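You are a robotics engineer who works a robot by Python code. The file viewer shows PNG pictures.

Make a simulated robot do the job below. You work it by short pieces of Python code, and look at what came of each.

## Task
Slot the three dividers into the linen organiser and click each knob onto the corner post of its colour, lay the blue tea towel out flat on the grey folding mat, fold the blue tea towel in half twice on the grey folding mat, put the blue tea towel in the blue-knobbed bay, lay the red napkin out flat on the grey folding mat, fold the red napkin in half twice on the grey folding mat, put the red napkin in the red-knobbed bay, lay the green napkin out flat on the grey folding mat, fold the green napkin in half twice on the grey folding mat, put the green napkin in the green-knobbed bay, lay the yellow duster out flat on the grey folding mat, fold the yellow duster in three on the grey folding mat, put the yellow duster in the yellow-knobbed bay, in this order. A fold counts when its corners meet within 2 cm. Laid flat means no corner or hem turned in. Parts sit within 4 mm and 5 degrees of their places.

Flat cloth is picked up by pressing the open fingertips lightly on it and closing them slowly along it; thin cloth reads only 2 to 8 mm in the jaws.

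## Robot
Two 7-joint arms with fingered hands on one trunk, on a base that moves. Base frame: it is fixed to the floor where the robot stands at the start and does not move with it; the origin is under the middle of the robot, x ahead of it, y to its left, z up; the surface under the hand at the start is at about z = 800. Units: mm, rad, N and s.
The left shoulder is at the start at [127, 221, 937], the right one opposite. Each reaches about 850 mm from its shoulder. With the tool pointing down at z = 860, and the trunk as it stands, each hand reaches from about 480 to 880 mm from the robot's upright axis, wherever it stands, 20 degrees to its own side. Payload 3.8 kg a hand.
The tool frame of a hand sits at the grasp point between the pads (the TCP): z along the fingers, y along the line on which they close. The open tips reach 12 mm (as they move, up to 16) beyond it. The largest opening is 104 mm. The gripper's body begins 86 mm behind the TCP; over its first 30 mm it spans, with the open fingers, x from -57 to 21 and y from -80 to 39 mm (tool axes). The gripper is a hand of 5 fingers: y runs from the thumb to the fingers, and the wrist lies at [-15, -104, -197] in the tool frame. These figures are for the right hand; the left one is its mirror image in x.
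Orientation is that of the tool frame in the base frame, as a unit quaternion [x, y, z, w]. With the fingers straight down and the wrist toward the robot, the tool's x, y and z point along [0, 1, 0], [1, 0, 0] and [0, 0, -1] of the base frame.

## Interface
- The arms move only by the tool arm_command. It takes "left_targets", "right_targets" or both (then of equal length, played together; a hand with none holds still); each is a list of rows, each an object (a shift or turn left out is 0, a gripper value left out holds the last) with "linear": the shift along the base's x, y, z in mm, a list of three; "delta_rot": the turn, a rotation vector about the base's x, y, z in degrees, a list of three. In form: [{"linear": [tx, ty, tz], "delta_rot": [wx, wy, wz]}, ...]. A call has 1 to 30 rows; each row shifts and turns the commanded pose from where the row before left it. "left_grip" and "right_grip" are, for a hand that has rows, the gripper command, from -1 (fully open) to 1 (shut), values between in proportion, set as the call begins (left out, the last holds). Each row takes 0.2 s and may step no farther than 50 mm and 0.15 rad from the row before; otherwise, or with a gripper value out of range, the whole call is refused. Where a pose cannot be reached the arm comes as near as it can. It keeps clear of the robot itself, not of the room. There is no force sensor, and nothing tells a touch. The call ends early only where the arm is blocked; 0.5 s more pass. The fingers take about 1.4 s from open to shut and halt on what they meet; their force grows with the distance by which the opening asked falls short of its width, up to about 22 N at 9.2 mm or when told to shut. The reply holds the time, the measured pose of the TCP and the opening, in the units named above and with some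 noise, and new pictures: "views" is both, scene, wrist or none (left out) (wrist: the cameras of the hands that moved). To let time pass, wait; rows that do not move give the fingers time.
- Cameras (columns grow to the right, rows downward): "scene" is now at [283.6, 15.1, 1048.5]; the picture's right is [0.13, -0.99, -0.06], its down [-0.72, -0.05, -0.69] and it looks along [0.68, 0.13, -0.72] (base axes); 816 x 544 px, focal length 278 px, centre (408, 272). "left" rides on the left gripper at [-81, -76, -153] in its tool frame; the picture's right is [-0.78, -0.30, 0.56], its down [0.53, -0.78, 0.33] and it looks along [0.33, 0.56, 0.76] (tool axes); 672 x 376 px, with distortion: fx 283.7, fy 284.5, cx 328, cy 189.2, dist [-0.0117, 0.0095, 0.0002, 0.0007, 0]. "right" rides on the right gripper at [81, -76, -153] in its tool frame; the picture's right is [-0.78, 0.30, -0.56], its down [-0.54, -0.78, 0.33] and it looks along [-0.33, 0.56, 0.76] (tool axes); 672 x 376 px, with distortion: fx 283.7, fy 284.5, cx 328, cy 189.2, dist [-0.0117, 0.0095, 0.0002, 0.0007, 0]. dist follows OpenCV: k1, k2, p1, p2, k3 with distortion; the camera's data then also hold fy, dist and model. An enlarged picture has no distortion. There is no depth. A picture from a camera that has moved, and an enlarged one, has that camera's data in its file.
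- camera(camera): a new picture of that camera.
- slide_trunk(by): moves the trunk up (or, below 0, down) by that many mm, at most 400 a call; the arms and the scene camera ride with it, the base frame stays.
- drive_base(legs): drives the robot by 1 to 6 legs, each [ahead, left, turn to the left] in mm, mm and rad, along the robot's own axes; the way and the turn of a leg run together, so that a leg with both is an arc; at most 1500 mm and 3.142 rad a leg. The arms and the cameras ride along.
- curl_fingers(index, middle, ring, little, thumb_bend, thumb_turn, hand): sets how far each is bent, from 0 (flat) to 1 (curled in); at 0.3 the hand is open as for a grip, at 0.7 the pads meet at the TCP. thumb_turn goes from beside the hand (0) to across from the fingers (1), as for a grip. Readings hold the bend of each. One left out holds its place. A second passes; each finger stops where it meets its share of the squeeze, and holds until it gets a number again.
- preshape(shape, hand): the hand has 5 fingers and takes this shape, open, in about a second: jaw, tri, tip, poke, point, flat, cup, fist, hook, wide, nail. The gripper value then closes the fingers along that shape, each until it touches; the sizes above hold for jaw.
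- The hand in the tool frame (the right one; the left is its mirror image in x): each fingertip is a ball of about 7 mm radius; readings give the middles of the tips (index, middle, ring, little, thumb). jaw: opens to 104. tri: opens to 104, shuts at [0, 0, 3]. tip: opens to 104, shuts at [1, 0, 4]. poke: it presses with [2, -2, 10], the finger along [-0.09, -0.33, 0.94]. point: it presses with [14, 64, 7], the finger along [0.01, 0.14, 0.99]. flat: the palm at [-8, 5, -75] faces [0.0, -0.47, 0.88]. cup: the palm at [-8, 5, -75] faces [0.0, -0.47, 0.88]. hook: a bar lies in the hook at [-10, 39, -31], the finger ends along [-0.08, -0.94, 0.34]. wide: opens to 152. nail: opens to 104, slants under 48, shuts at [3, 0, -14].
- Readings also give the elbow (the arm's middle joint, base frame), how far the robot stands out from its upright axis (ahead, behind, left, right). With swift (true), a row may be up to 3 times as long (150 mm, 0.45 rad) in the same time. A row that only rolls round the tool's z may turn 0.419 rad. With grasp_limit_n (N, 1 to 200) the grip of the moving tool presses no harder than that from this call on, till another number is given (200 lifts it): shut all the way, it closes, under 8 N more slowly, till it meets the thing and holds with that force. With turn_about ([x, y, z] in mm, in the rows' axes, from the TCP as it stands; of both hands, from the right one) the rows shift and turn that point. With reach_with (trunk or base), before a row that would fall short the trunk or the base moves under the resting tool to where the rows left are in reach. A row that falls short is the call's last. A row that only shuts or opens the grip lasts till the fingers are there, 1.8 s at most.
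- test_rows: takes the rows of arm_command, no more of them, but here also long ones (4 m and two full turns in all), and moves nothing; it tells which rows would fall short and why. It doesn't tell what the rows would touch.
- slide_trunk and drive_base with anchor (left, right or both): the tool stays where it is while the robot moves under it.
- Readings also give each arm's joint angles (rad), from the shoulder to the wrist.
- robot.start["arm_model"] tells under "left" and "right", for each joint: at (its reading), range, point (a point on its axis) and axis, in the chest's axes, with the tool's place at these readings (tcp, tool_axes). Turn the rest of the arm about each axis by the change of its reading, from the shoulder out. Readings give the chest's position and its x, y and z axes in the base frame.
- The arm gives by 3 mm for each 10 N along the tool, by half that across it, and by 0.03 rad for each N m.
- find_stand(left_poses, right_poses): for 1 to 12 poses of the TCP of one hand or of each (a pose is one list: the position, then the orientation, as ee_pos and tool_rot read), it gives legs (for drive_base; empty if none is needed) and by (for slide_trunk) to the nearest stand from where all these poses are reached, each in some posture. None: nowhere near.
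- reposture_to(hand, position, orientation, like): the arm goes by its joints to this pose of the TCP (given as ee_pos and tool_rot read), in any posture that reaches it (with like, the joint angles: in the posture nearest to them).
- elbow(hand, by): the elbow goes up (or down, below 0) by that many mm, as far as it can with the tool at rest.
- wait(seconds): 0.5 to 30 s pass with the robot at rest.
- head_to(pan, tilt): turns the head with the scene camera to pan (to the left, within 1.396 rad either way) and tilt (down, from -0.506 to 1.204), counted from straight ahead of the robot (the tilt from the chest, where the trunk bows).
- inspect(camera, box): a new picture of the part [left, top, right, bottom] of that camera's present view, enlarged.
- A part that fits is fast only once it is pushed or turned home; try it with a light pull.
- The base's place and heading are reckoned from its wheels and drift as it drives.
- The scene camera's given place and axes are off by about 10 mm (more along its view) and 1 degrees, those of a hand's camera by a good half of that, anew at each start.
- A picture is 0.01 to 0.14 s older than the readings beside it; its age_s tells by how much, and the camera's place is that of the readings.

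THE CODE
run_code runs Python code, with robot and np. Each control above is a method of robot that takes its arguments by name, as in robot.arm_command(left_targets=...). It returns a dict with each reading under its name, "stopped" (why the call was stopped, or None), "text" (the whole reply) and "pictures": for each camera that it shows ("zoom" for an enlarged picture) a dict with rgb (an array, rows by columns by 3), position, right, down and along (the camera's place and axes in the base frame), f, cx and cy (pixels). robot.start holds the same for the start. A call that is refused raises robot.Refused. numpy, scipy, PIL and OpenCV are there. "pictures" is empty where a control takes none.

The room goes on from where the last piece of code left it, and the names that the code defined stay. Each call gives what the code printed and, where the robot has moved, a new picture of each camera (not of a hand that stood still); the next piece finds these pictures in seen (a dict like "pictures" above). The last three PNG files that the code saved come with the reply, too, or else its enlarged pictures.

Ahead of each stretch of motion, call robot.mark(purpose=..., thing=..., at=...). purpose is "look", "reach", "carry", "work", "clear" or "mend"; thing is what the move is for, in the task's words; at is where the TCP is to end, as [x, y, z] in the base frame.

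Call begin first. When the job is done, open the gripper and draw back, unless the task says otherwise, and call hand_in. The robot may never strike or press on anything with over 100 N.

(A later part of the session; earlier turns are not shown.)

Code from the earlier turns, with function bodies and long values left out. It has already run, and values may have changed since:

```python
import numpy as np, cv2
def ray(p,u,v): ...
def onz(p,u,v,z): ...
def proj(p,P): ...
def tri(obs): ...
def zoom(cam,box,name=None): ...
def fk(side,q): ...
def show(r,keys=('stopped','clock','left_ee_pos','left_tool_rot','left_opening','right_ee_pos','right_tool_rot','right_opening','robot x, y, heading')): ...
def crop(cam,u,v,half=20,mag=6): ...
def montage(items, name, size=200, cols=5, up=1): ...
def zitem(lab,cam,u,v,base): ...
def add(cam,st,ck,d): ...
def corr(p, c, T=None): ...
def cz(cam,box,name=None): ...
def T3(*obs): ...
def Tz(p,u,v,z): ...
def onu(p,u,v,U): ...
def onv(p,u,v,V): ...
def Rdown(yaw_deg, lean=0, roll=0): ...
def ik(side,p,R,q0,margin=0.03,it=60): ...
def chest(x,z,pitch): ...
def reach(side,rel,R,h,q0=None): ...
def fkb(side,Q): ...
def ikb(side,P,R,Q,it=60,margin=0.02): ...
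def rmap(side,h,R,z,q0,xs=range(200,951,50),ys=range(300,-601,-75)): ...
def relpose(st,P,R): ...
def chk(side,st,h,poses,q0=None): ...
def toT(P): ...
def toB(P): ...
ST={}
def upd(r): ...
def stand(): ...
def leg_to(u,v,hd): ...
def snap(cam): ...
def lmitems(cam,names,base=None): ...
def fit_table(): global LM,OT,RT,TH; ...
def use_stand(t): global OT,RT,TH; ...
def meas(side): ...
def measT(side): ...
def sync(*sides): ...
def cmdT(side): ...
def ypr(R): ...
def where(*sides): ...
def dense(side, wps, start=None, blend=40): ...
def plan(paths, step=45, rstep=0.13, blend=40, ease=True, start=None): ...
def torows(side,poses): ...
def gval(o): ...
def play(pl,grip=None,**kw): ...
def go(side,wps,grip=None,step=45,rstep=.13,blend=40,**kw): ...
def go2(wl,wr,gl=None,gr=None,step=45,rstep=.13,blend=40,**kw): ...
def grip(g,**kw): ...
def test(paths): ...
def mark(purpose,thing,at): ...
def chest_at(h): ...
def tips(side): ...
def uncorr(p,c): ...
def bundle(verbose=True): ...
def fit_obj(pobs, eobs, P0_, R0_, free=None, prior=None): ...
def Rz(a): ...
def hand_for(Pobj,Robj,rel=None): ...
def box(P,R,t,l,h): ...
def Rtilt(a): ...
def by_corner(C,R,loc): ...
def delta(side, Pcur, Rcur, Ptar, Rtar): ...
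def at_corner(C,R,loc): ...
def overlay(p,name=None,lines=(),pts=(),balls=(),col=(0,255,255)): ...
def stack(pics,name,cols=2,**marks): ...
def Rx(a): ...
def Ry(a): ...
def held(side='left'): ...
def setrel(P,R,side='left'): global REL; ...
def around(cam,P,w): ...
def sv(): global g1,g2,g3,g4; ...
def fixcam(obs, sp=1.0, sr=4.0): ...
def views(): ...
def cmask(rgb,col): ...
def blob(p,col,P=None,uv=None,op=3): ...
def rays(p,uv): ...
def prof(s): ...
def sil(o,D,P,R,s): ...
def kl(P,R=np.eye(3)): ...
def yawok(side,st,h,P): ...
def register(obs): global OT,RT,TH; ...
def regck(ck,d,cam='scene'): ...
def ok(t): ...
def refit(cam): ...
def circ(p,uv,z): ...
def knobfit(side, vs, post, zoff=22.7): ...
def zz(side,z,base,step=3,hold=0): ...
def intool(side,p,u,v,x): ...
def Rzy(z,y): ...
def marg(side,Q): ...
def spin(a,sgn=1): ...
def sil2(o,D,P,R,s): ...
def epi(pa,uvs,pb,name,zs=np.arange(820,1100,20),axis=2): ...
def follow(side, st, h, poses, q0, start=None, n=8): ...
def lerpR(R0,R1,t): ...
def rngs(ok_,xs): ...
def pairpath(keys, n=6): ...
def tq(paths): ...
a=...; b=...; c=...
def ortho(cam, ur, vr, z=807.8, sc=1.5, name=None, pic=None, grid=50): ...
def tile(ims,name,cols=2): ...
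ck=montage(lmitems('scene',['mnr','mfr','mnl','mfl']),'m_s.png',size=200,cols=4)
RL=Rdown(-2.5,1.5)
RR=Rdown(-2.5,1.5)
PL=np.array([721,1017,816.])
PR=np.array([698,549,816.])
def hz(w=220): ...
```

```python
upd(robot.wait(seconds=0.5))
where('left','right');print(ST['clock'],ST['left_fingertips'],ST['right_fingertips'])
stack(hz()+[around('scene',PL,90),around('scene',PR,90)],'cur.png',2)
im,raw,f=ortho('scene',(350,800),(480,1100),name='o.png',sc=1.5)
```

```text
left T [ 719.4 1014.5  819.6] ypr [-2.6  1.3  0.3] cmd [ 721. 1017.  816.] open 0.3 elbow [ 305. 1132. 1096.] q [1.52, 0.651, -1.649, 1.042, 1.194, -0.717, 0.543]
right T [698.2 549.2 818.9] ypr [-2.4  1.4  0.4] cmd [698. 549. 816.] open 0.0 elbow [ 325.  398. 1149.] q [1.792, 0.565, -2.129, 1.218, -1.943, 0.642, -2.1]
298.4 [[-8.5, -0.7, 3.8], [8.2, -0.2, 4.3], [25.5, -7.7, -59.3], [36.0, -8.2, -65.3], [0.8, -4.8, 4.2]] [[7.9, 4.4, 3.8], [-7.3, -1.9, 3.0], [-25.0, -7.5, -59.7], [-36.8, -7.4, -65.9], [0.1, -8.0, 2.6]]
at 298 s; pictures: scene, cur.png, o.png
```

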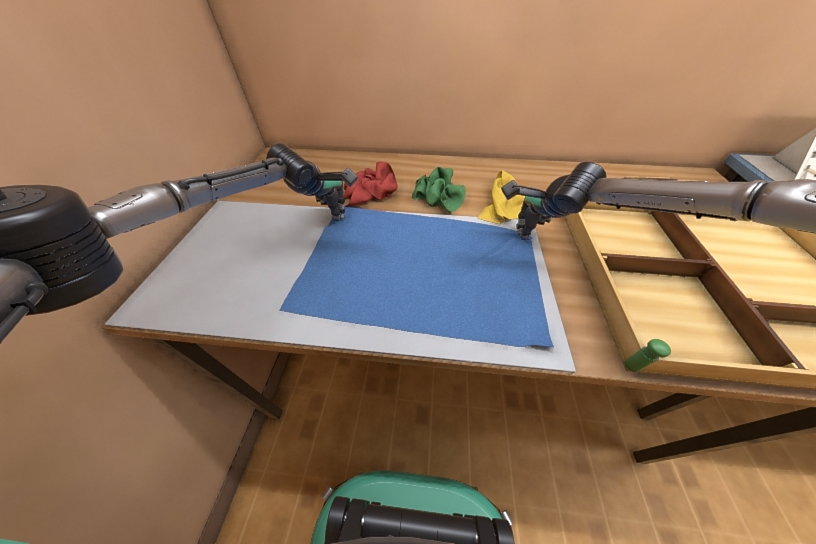

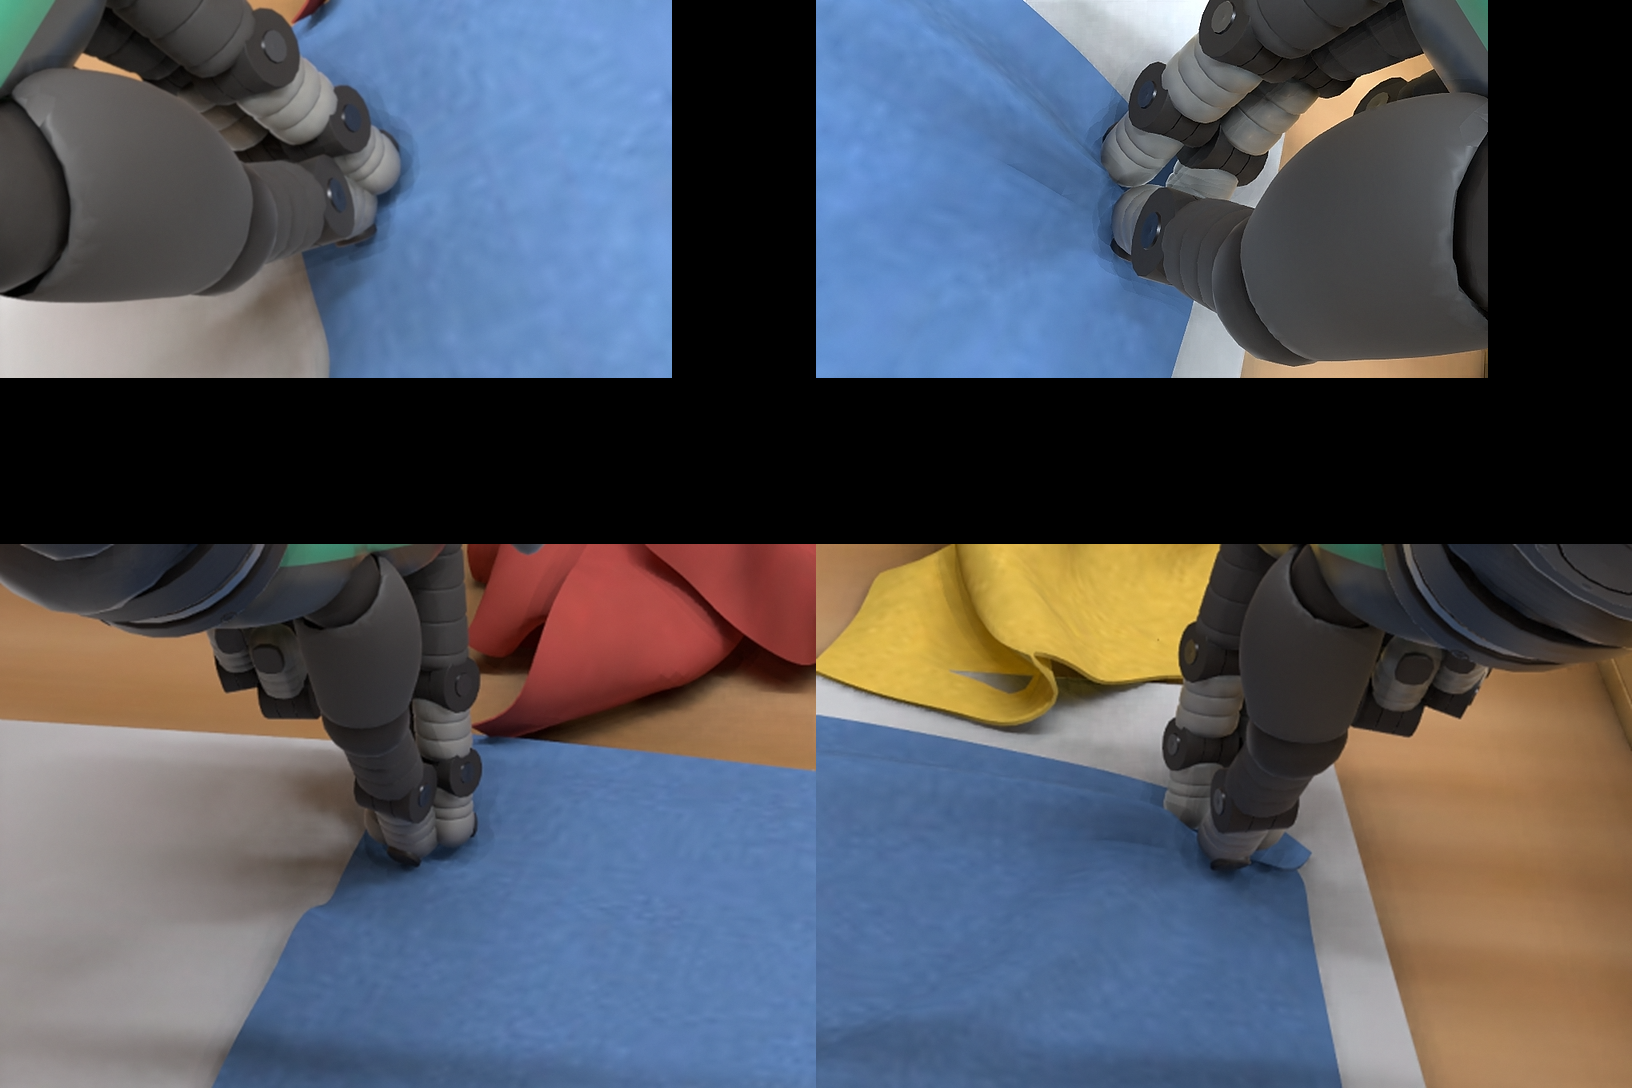

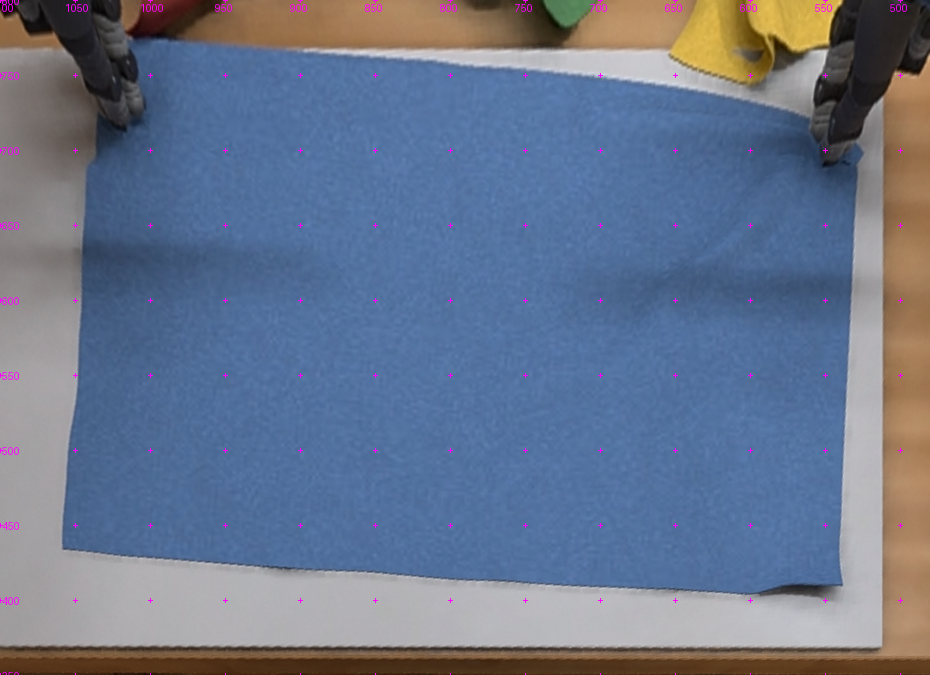

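```python
mark('mend','blue tea towel',PL)
r=go('left',[(PL,RL)],grip=40)
RL=Rdown(-2.5,-1.0)
r=go('left',[(PL+[1,-1,-2],RL)])
where('left');print(ST['left_fingertips'])
stack([around('left',PL,220),around('scene',PL,90)],'cur.png',2,balls=[(t,7) for t in tips('left')[[0,1,4]]])
```

```text
left T [ 721.2 1015.1  818.1] ypr [-2.4 -0.5 -0.1] cmd [ 722. 1016.  814.] open 29.9 elbow [ 313. 1121. 1091.] q [1.517, 0.618, -1.635, 0.977, 1.253, -0.744, 0.478]
[[-8.0, 20.3, 2.2], [8.2, 19.8, 3.4], [25.5, -5.5, -58.5], [36.0, -8.0, -64.1], [0.3, -23.4, 2.3]]
at 301 s; pictures: scene, left, cur.png
```

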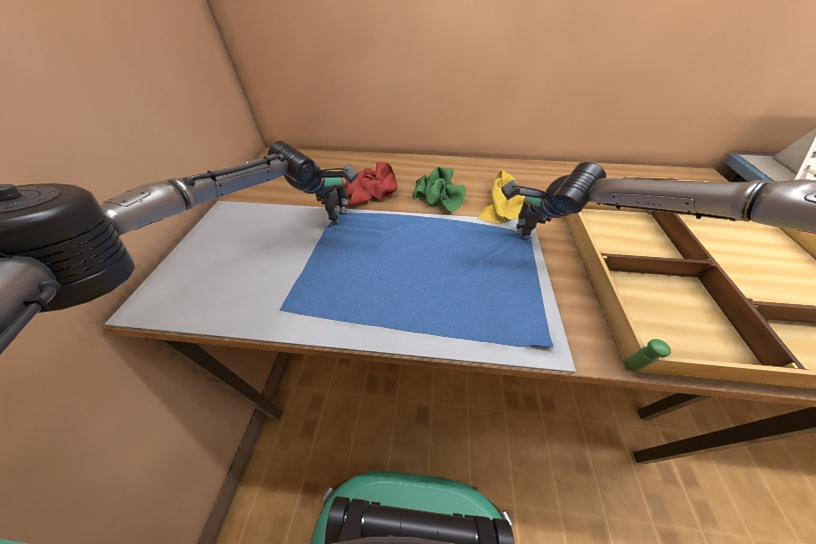

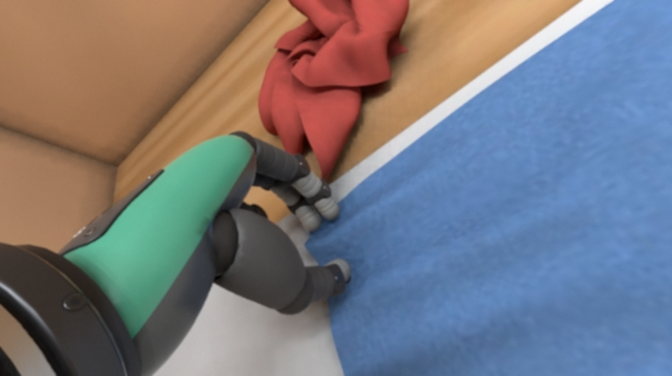

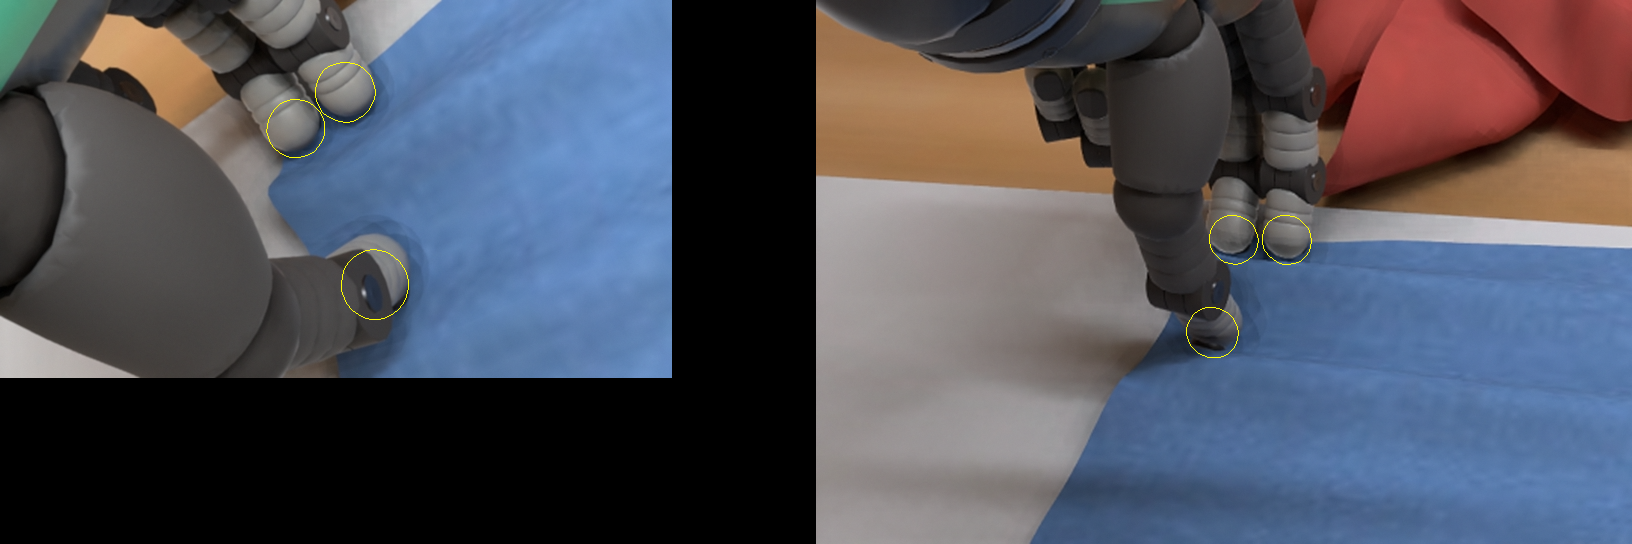

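```python
r=grip({'left':0},grasp_limit_n=7)
upd(robot.wait(seconds=1.0))
where('left','right');print(ST['left_fingertips'])
stack([around('left',PL,220),around('scene',PL,90)],'cur.png',2)
```

```text
left T [ 721.8 1013.3  818.9] ypr [-2.4 -0.6 -0. ] cmd [ 722. 1016.  814.] open 0.1 elbow [ 315. 1121. 1097.] q [1.518, 0.616, -1.635, 0.981, 1.248, -0.747, 0.483]
right T [697.9 549.2 818.7] ypr [-2.5  1.4  0.2] cmd [698. 549. 816.] open 0.0 elbow [ 322.  399. 1151.] q [1.792, 0.565, -2.129, 1.218, -1.943, 0.642, -2.1]
[[-9.4, 4.9, 5.3], [8.5, 4.0, 3.7], [25.1, -6.4, -56.0], [36.0, -7.9, -61.6], [0.2, -9.5, 3.7]]
at 304 s; pictures: scene, left, cur.png
```

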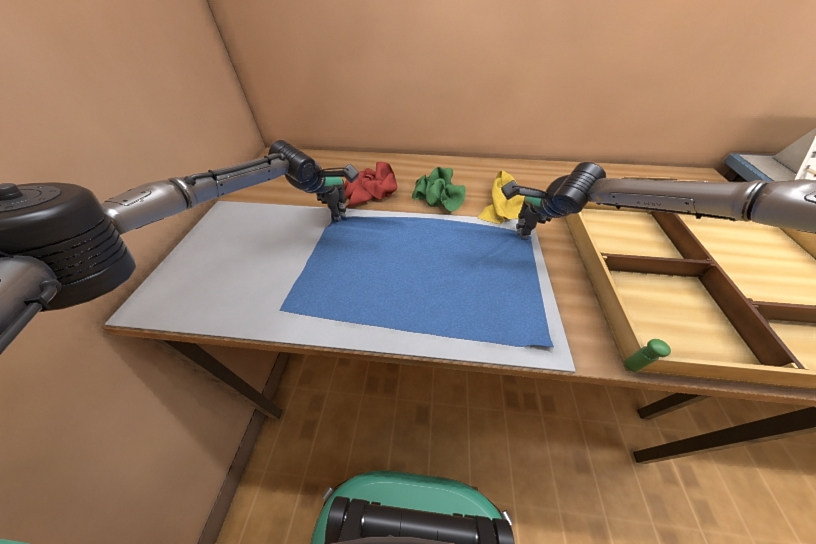

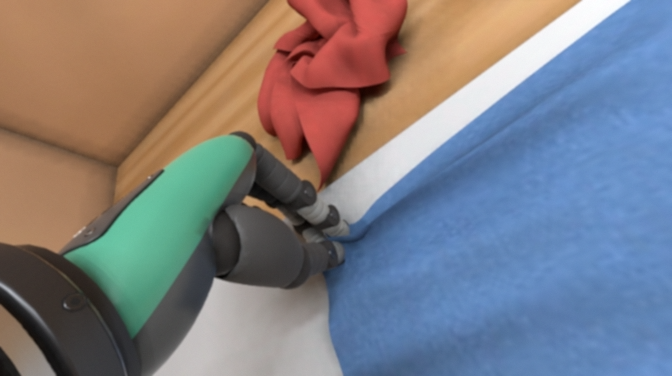

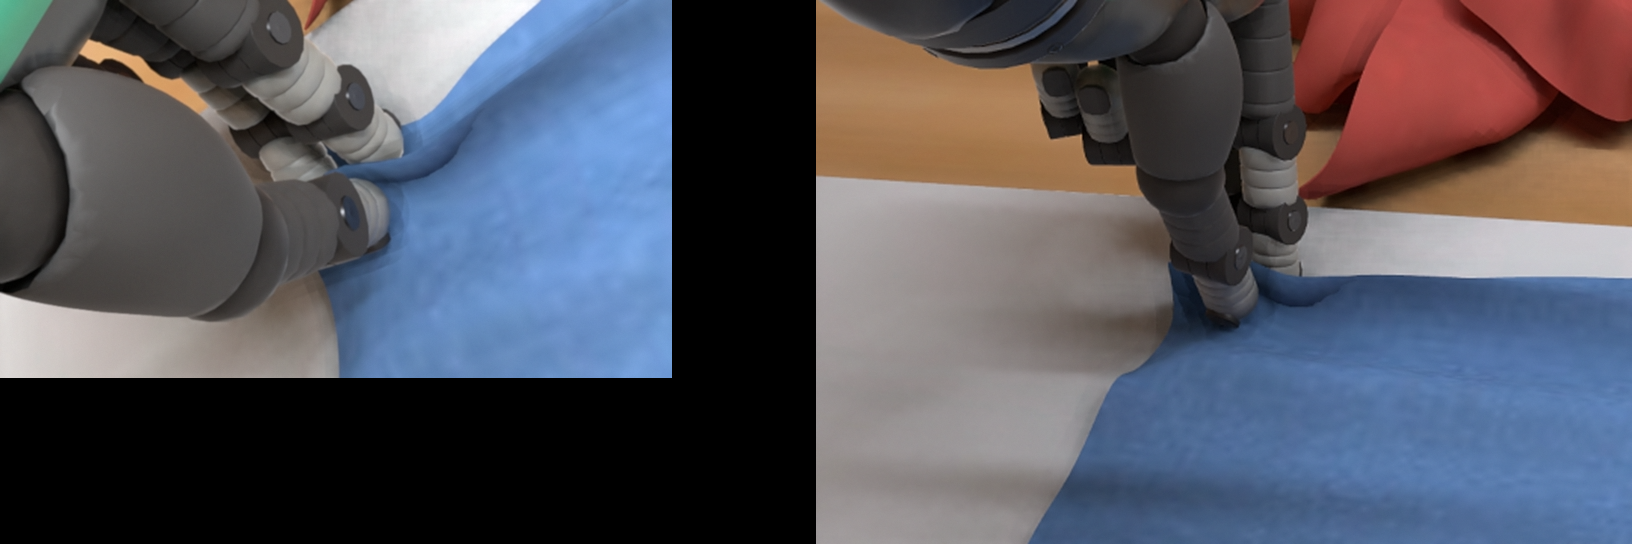

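```python
def foldpath(P0,P1,H,R0,R1,ts):
    out=[]
    for t in ts:
        th=np.pi*t;s=(1-np.cos(th))/2*0.6+0.4*t
        P=np.array(P0,float)+(np.array(P1,float)-P0)*s;P[2]+=H*np.sin(th)
        out.append((P,lerpR(R0,R1,s)))
    return out
PL0,RL0=cmdT('left');PR0,RR0=cmdT('right');PL0=PL0+[0,-1,4];PR0=PR0+[0,0,2]
PL1=np.array([486,1030,830.]);PR1=np.array([450,563,830.]);R1=Rdown(-3,15)
ts=np.linspace(0,1,11)[1:]
fl=foldpath(PL0,PL1,85,RL0,R1,ts);fr=foldpath(PR0,PR1,85,RR0,R1,ts)
s=tq({'left':fl+[(PL1+[-60,0,0],Rdown(-3,5))],'right':fr+[(PR1+[-50,0,0],Rdown(-3,0))]});print(s)
mark('work','blue tea towel',PR1)
r=go2(fl[:6],fr[:6],step=22,blend=15,grasp_limit_n=10)
stack(hz(300)+[cz('scene',[260,150,590,370])],'cur.png',2)
```

```text
right hand would fall short: row 10 (row 10: joint 3, 5 at its end (1 is at the shoulder); short by 28.0 mm and 0.017 rad; another posture of the arm reaches the last pos
at 307 s; pictures: scene, right, left, cur.png
```

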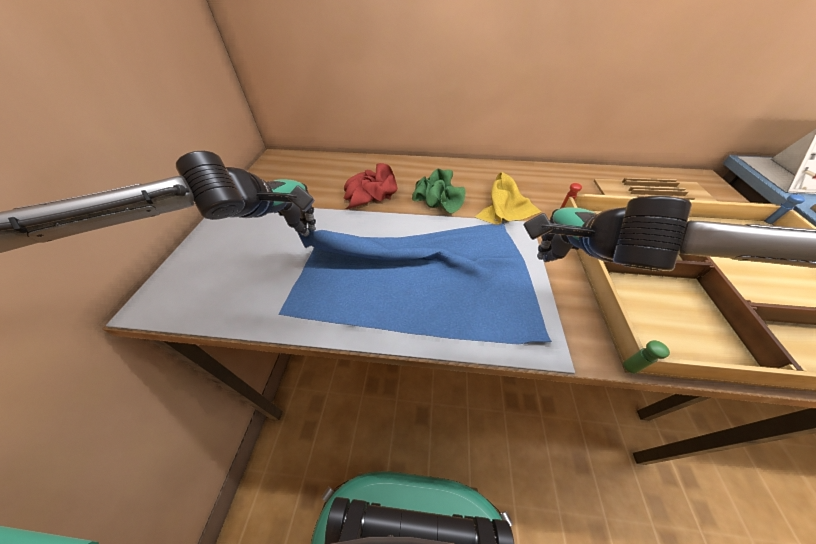

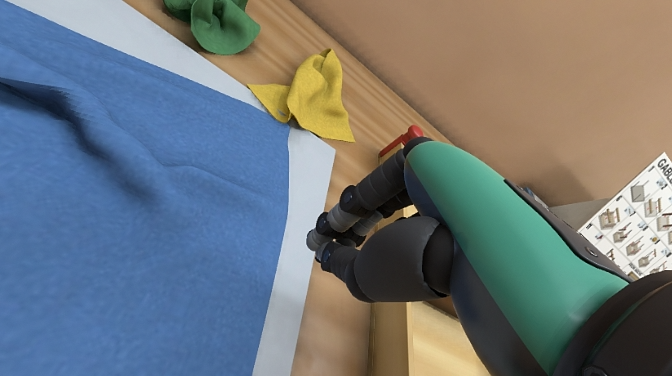

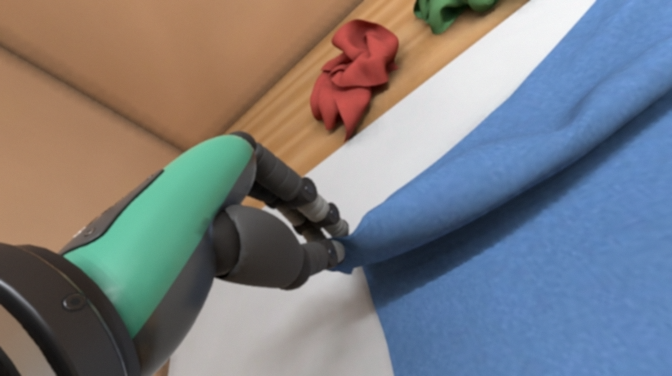

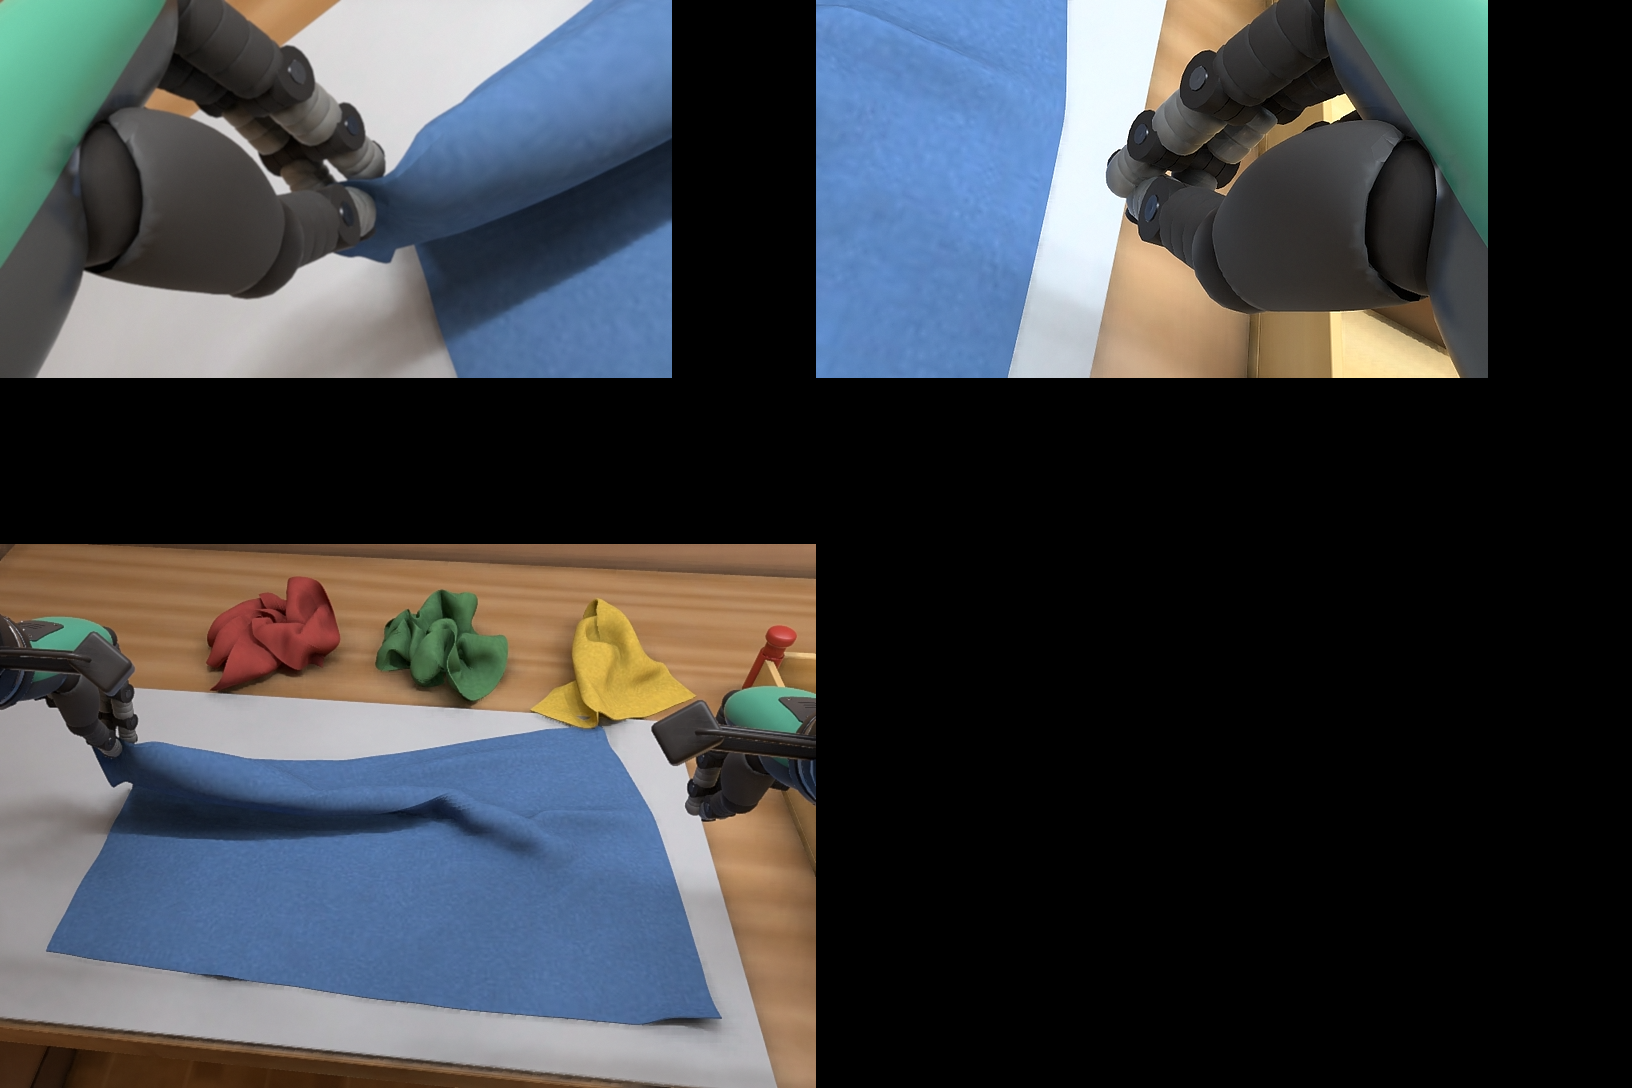

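```python
where('left','right');print(ST['left_fingertips'],ST['right_fingertips'])
im,raw,f=ortho('scene',(350,800),(480,1100),name='o.png',sc=1.5)
tile([ortho('scene',(650,790),(520,680),sc=4,grid=20)[0],ortho('right',(650,790),(520,680),sc=4,grid=20)[0]],'cur.png',2)
```

```text
left T [ 570.8 1024.7  905.9] ypr [-2.9  9.1  0.2] cmd [ 572.7 1024.5  906.4] open 0.1 elbow [ 179. 1246. 1136.] q [1.599, 1.248, -1.634, 1.993, 0.812, -0.878, 0.988]
right T [539.9 558.3 906.1] ypr [-2.7  9.9  0.3] cmd [541.1 557.9 906.4] open 0.0 elbow [ 225.  296. 1196.] q [2.079, 1.045, -2.185, 2.155, -2.461, 0.995, -1.623]
[[-8.9, 2.7, 4.3], [8.2, 2.2, 5.0], [25.0, -4.5, -66.2], [37.2, -5.5, -69.5], [-0.3, -8.9, 3.8]] [[7.4, 1.7, 4.1], [-10.4, -0.4, 1.5], [-25.0, -3.4, -65.7], [-37.0, -5.4, -70.1], [-0.1, -2.2, 1.0]]
at 307 s; pictures: o.png, cur.png
```

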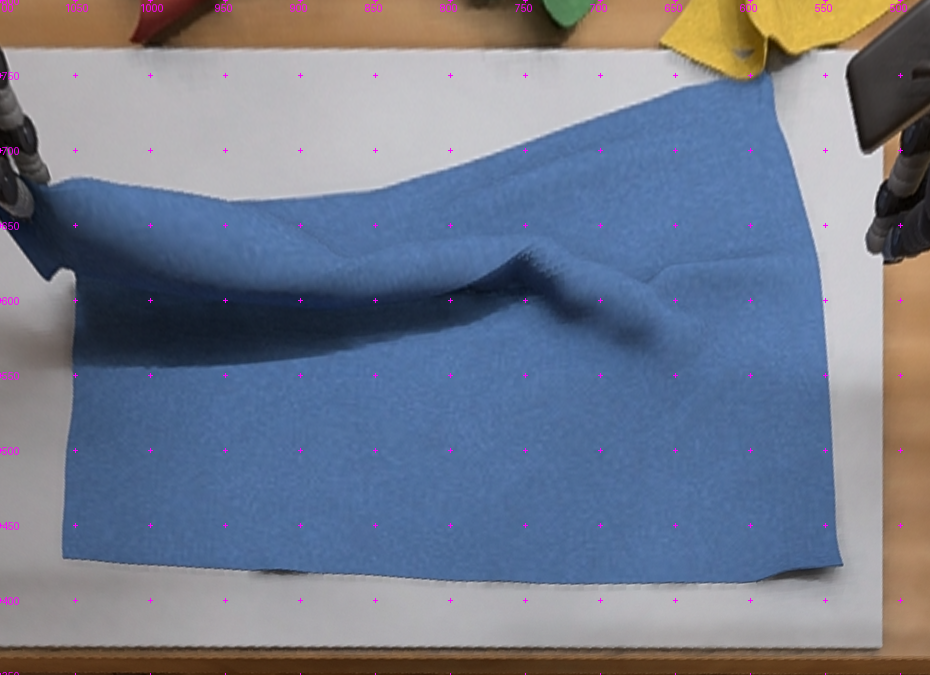

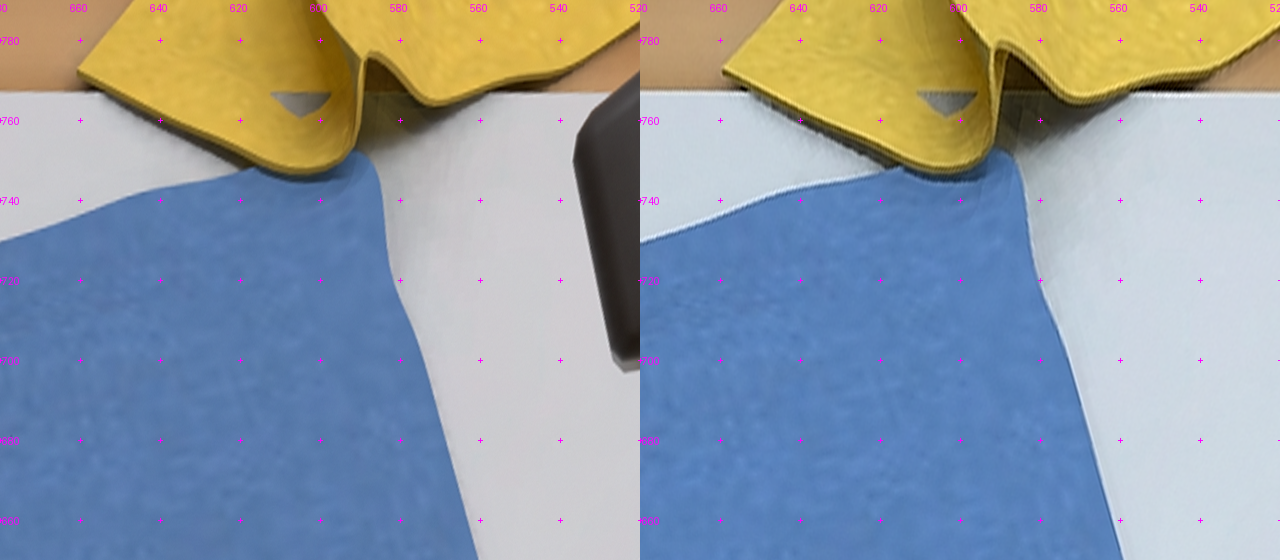

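```python
def gaps(sd):
    t=np.array(ST[sd+'_fingertips']);return np.round([np.linalg.norm(t[0]-t[4]),np.linalg.norm(t[1]-t[4])],1)
def closeslow(sides,shift=-10,n=7,lim=7):
    pl={}
    for sd in sides:
        P,R=cmdT(sd);y=R[:,1].copy();y[2]=0;y/=np.linalg.norm(y);sh=shift[sd] if isinstance(shift,dict) else shift
        pl[sd]=[(P+y*sh*(i+1)/n,R) for i in range(n)]
    return play(pl,{sd:0 for sd in sides},grasp_limit_n=lim)
RR=Rdown(14,-3);PR=np.array([708,597,813.5])
mark('mend','blue tea towel',PR)
w=[(PR+[-12,0,50],RR),(PR+[0,0,12],RR)]
print(tq({'right':w+[(PR,RR)]}))
r=go('right',w,grip=42,step=35,blend=20,grasp_limit_n=200)
r=go('right',[(PR,RR)],step=7)
where('right')
p1=around('right',PR,220)
r=closeslow(['right'])
upd(robot.wait(seconds=0.5))
where('right');print(gaps('right'),gaps('left'))
stack([p1,around('right',PR,220),around('scene',PR,90)],'cur.png',2)
```

```text
every row is in reach
right T [709.2 596.4 820.5] ypr [13.6 -2.4  0.2] cmd [708.  597.  813.5] open 41.9 elbow [ 337.  435. 1137.] q [1.73, 0.442, -2.053, 1.007, -1.546, 0.613, -2.707]
right T [701.2 595.1 818.7] ypr [13.7 -2.6  0.3] cmd [698.3 594.6 813.5] open 0.2 elbow [ 336.  425. 1143.] q [1.749, 0.468, -2.07, 1.066, -1.578, 0.607, -2.66]
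[16.3 16.8] [14.4 14. ]
at 312 s; pictures: scene, right, cur.png
```

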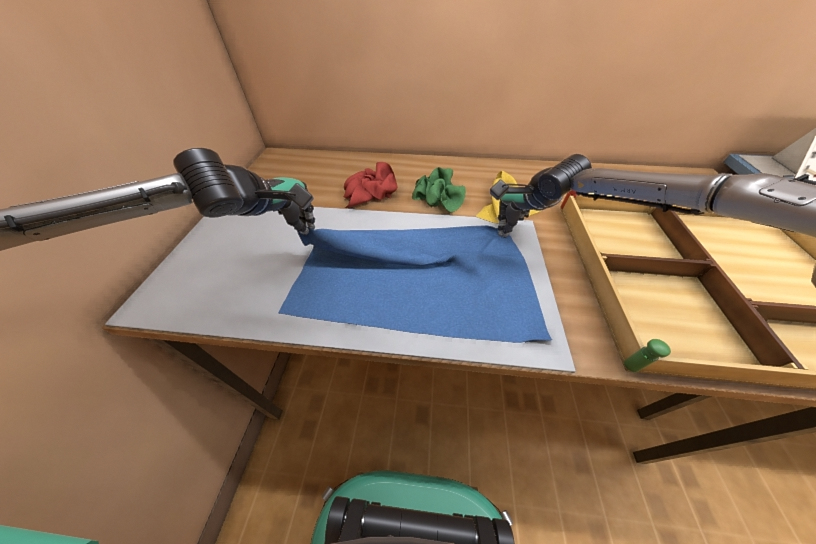

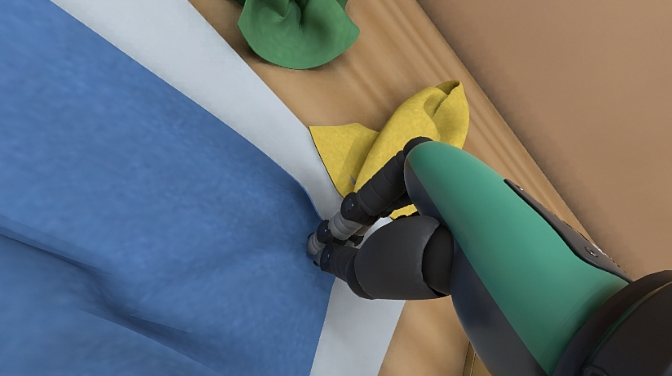

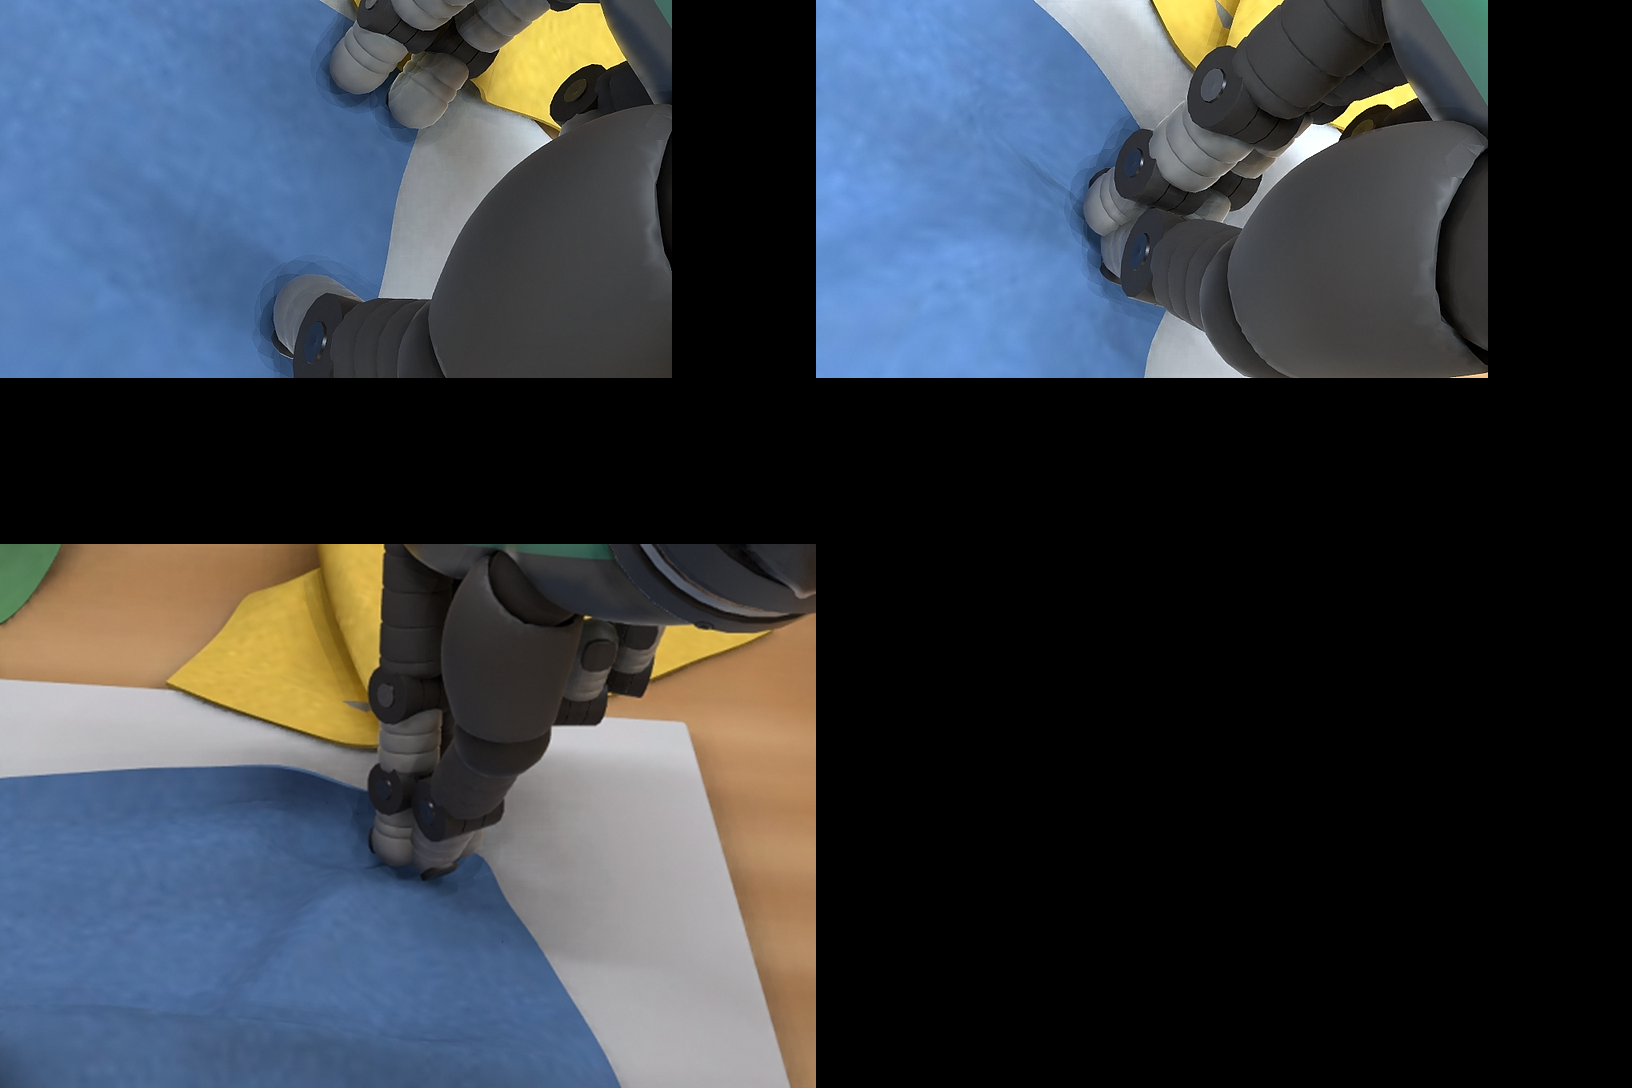

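```python
P,R=cmdT('right')
r=go('right',[(P+[-3,-6,28],R)],step=7,grip=0,grasp_limit_n=12)
where('right');print(gaps('right'),ST['right_fingertips'])
stack([around('right',P,220),around('scene',P,90)],'cur.png',2)
```

```text
right T [696.  589.2 840.9] ypr [13.8 -3.   0.2] cmd [695.3 588.6 841.5] open 0.2 elbow [ 330.  413. 1154.] q [1.799, 0.515, -2.065, 1.134, -1.58, 0.648, -2.655]
[ 9.5 10.3] [[7.6, 0.2, 3.1], [-9.0, 1.3, 3.1], [-25.3, -6.5, -57.4], [-36.2, -8.3, -63.8], [-0.6, -4.6, 2.6]]
at 316 s; pictures: scene, right, cur.png
```

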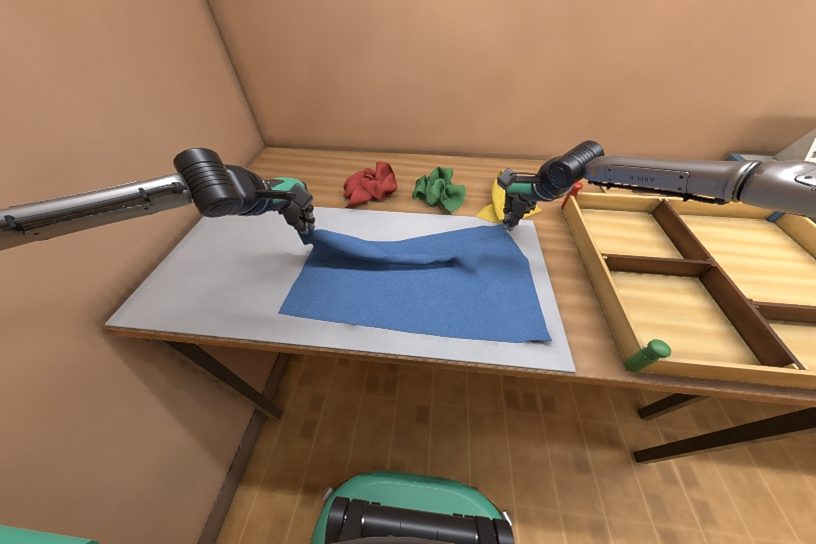

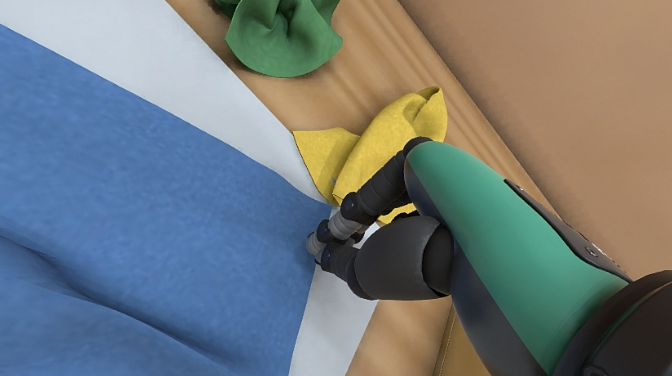

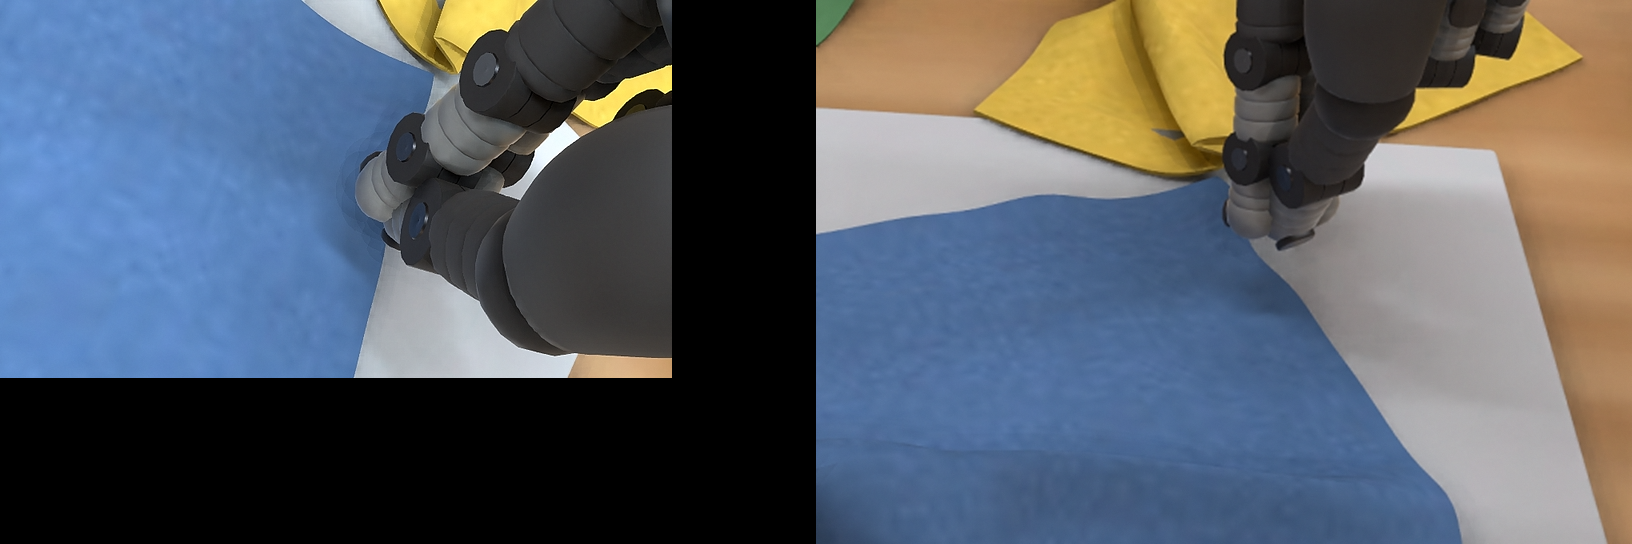

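```python
tile([ortho('scene',(600,790),(520,700),sc=4,grid=20)[0],ortho('right',(600,790),(520,700),sc=4,grid=20)[0]],'cur.png',2)
im,raw,f=ortho('scene',(350,800),(480,1100),name='o.png',sc=1.5)
```

```text
at 320 s; pictures: cur.png, o.png
```

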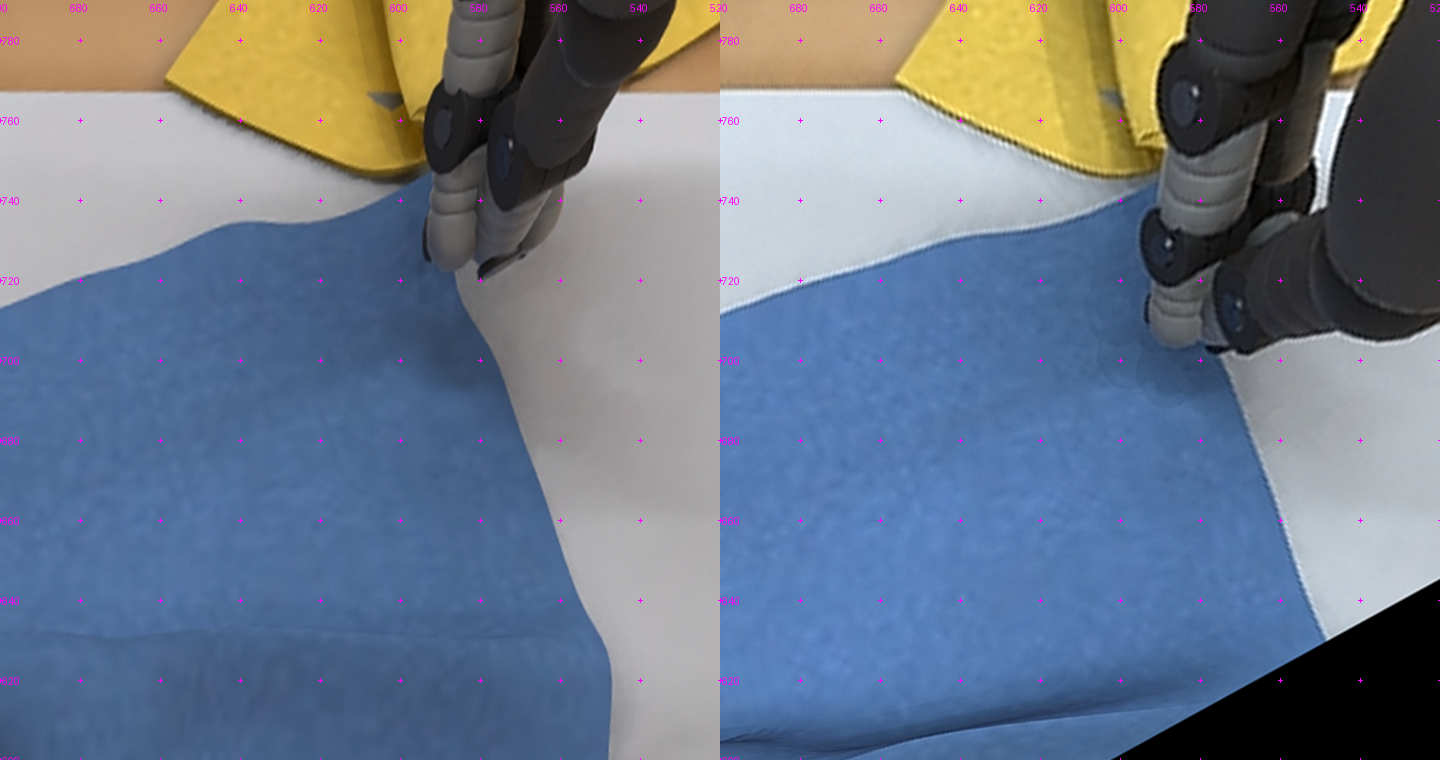

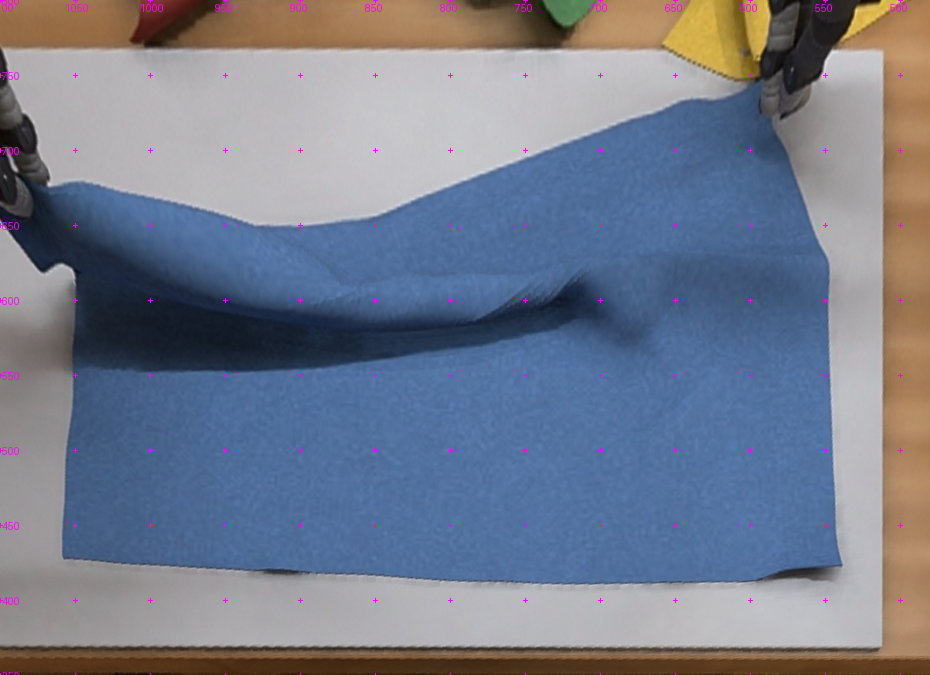

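```python
RR=Rdown(-24,-2);PR=np.array([701,611,815.])
mark('mend','blue tea towel',PR)
w=[(PR+[0,0,16],RR)]
print(tq({'right':w+[(PR,RR)]}))
r=go('right',w,grip=58,step=12,rstep=.1,grasp_limit_n=200)
r=go('right',[(PR,RR)],step=7)
where('right')
p1=around('right',PR,260)
y=RR[:,1]*[1,1,0]
r=play({'right':[(PR-y*2*(i+1),RR) for i in range(5)]},{'right':28},grasp_limit_n=7)
where('right')
stack([p1,around('right',PR,260),around('scene',PR,90)],'cur.png',2)
```

```text
every row is in reach
right T [702.3 610.4 820.6] ypr [-24.1  -1.7   0.1] cmd [701. 611. 815.] open 57.4 elbow [ 350.  481. 1151.] q [1.787, 0.278, -2.178, 1.035, -1.868, 0.915, -1.7]
right T [692.6 613.9 818.9] ypr [-24.   -1.7   0.1] cmd [691.9 615.1 815. ] open 26.7 elbow [ 351.  476. 1158.] q [1.803, 0.293, -2.187, 1.1, -1.892, 0.925, -1.651]
at 326 s; pictures: scene, right, cur.png
```

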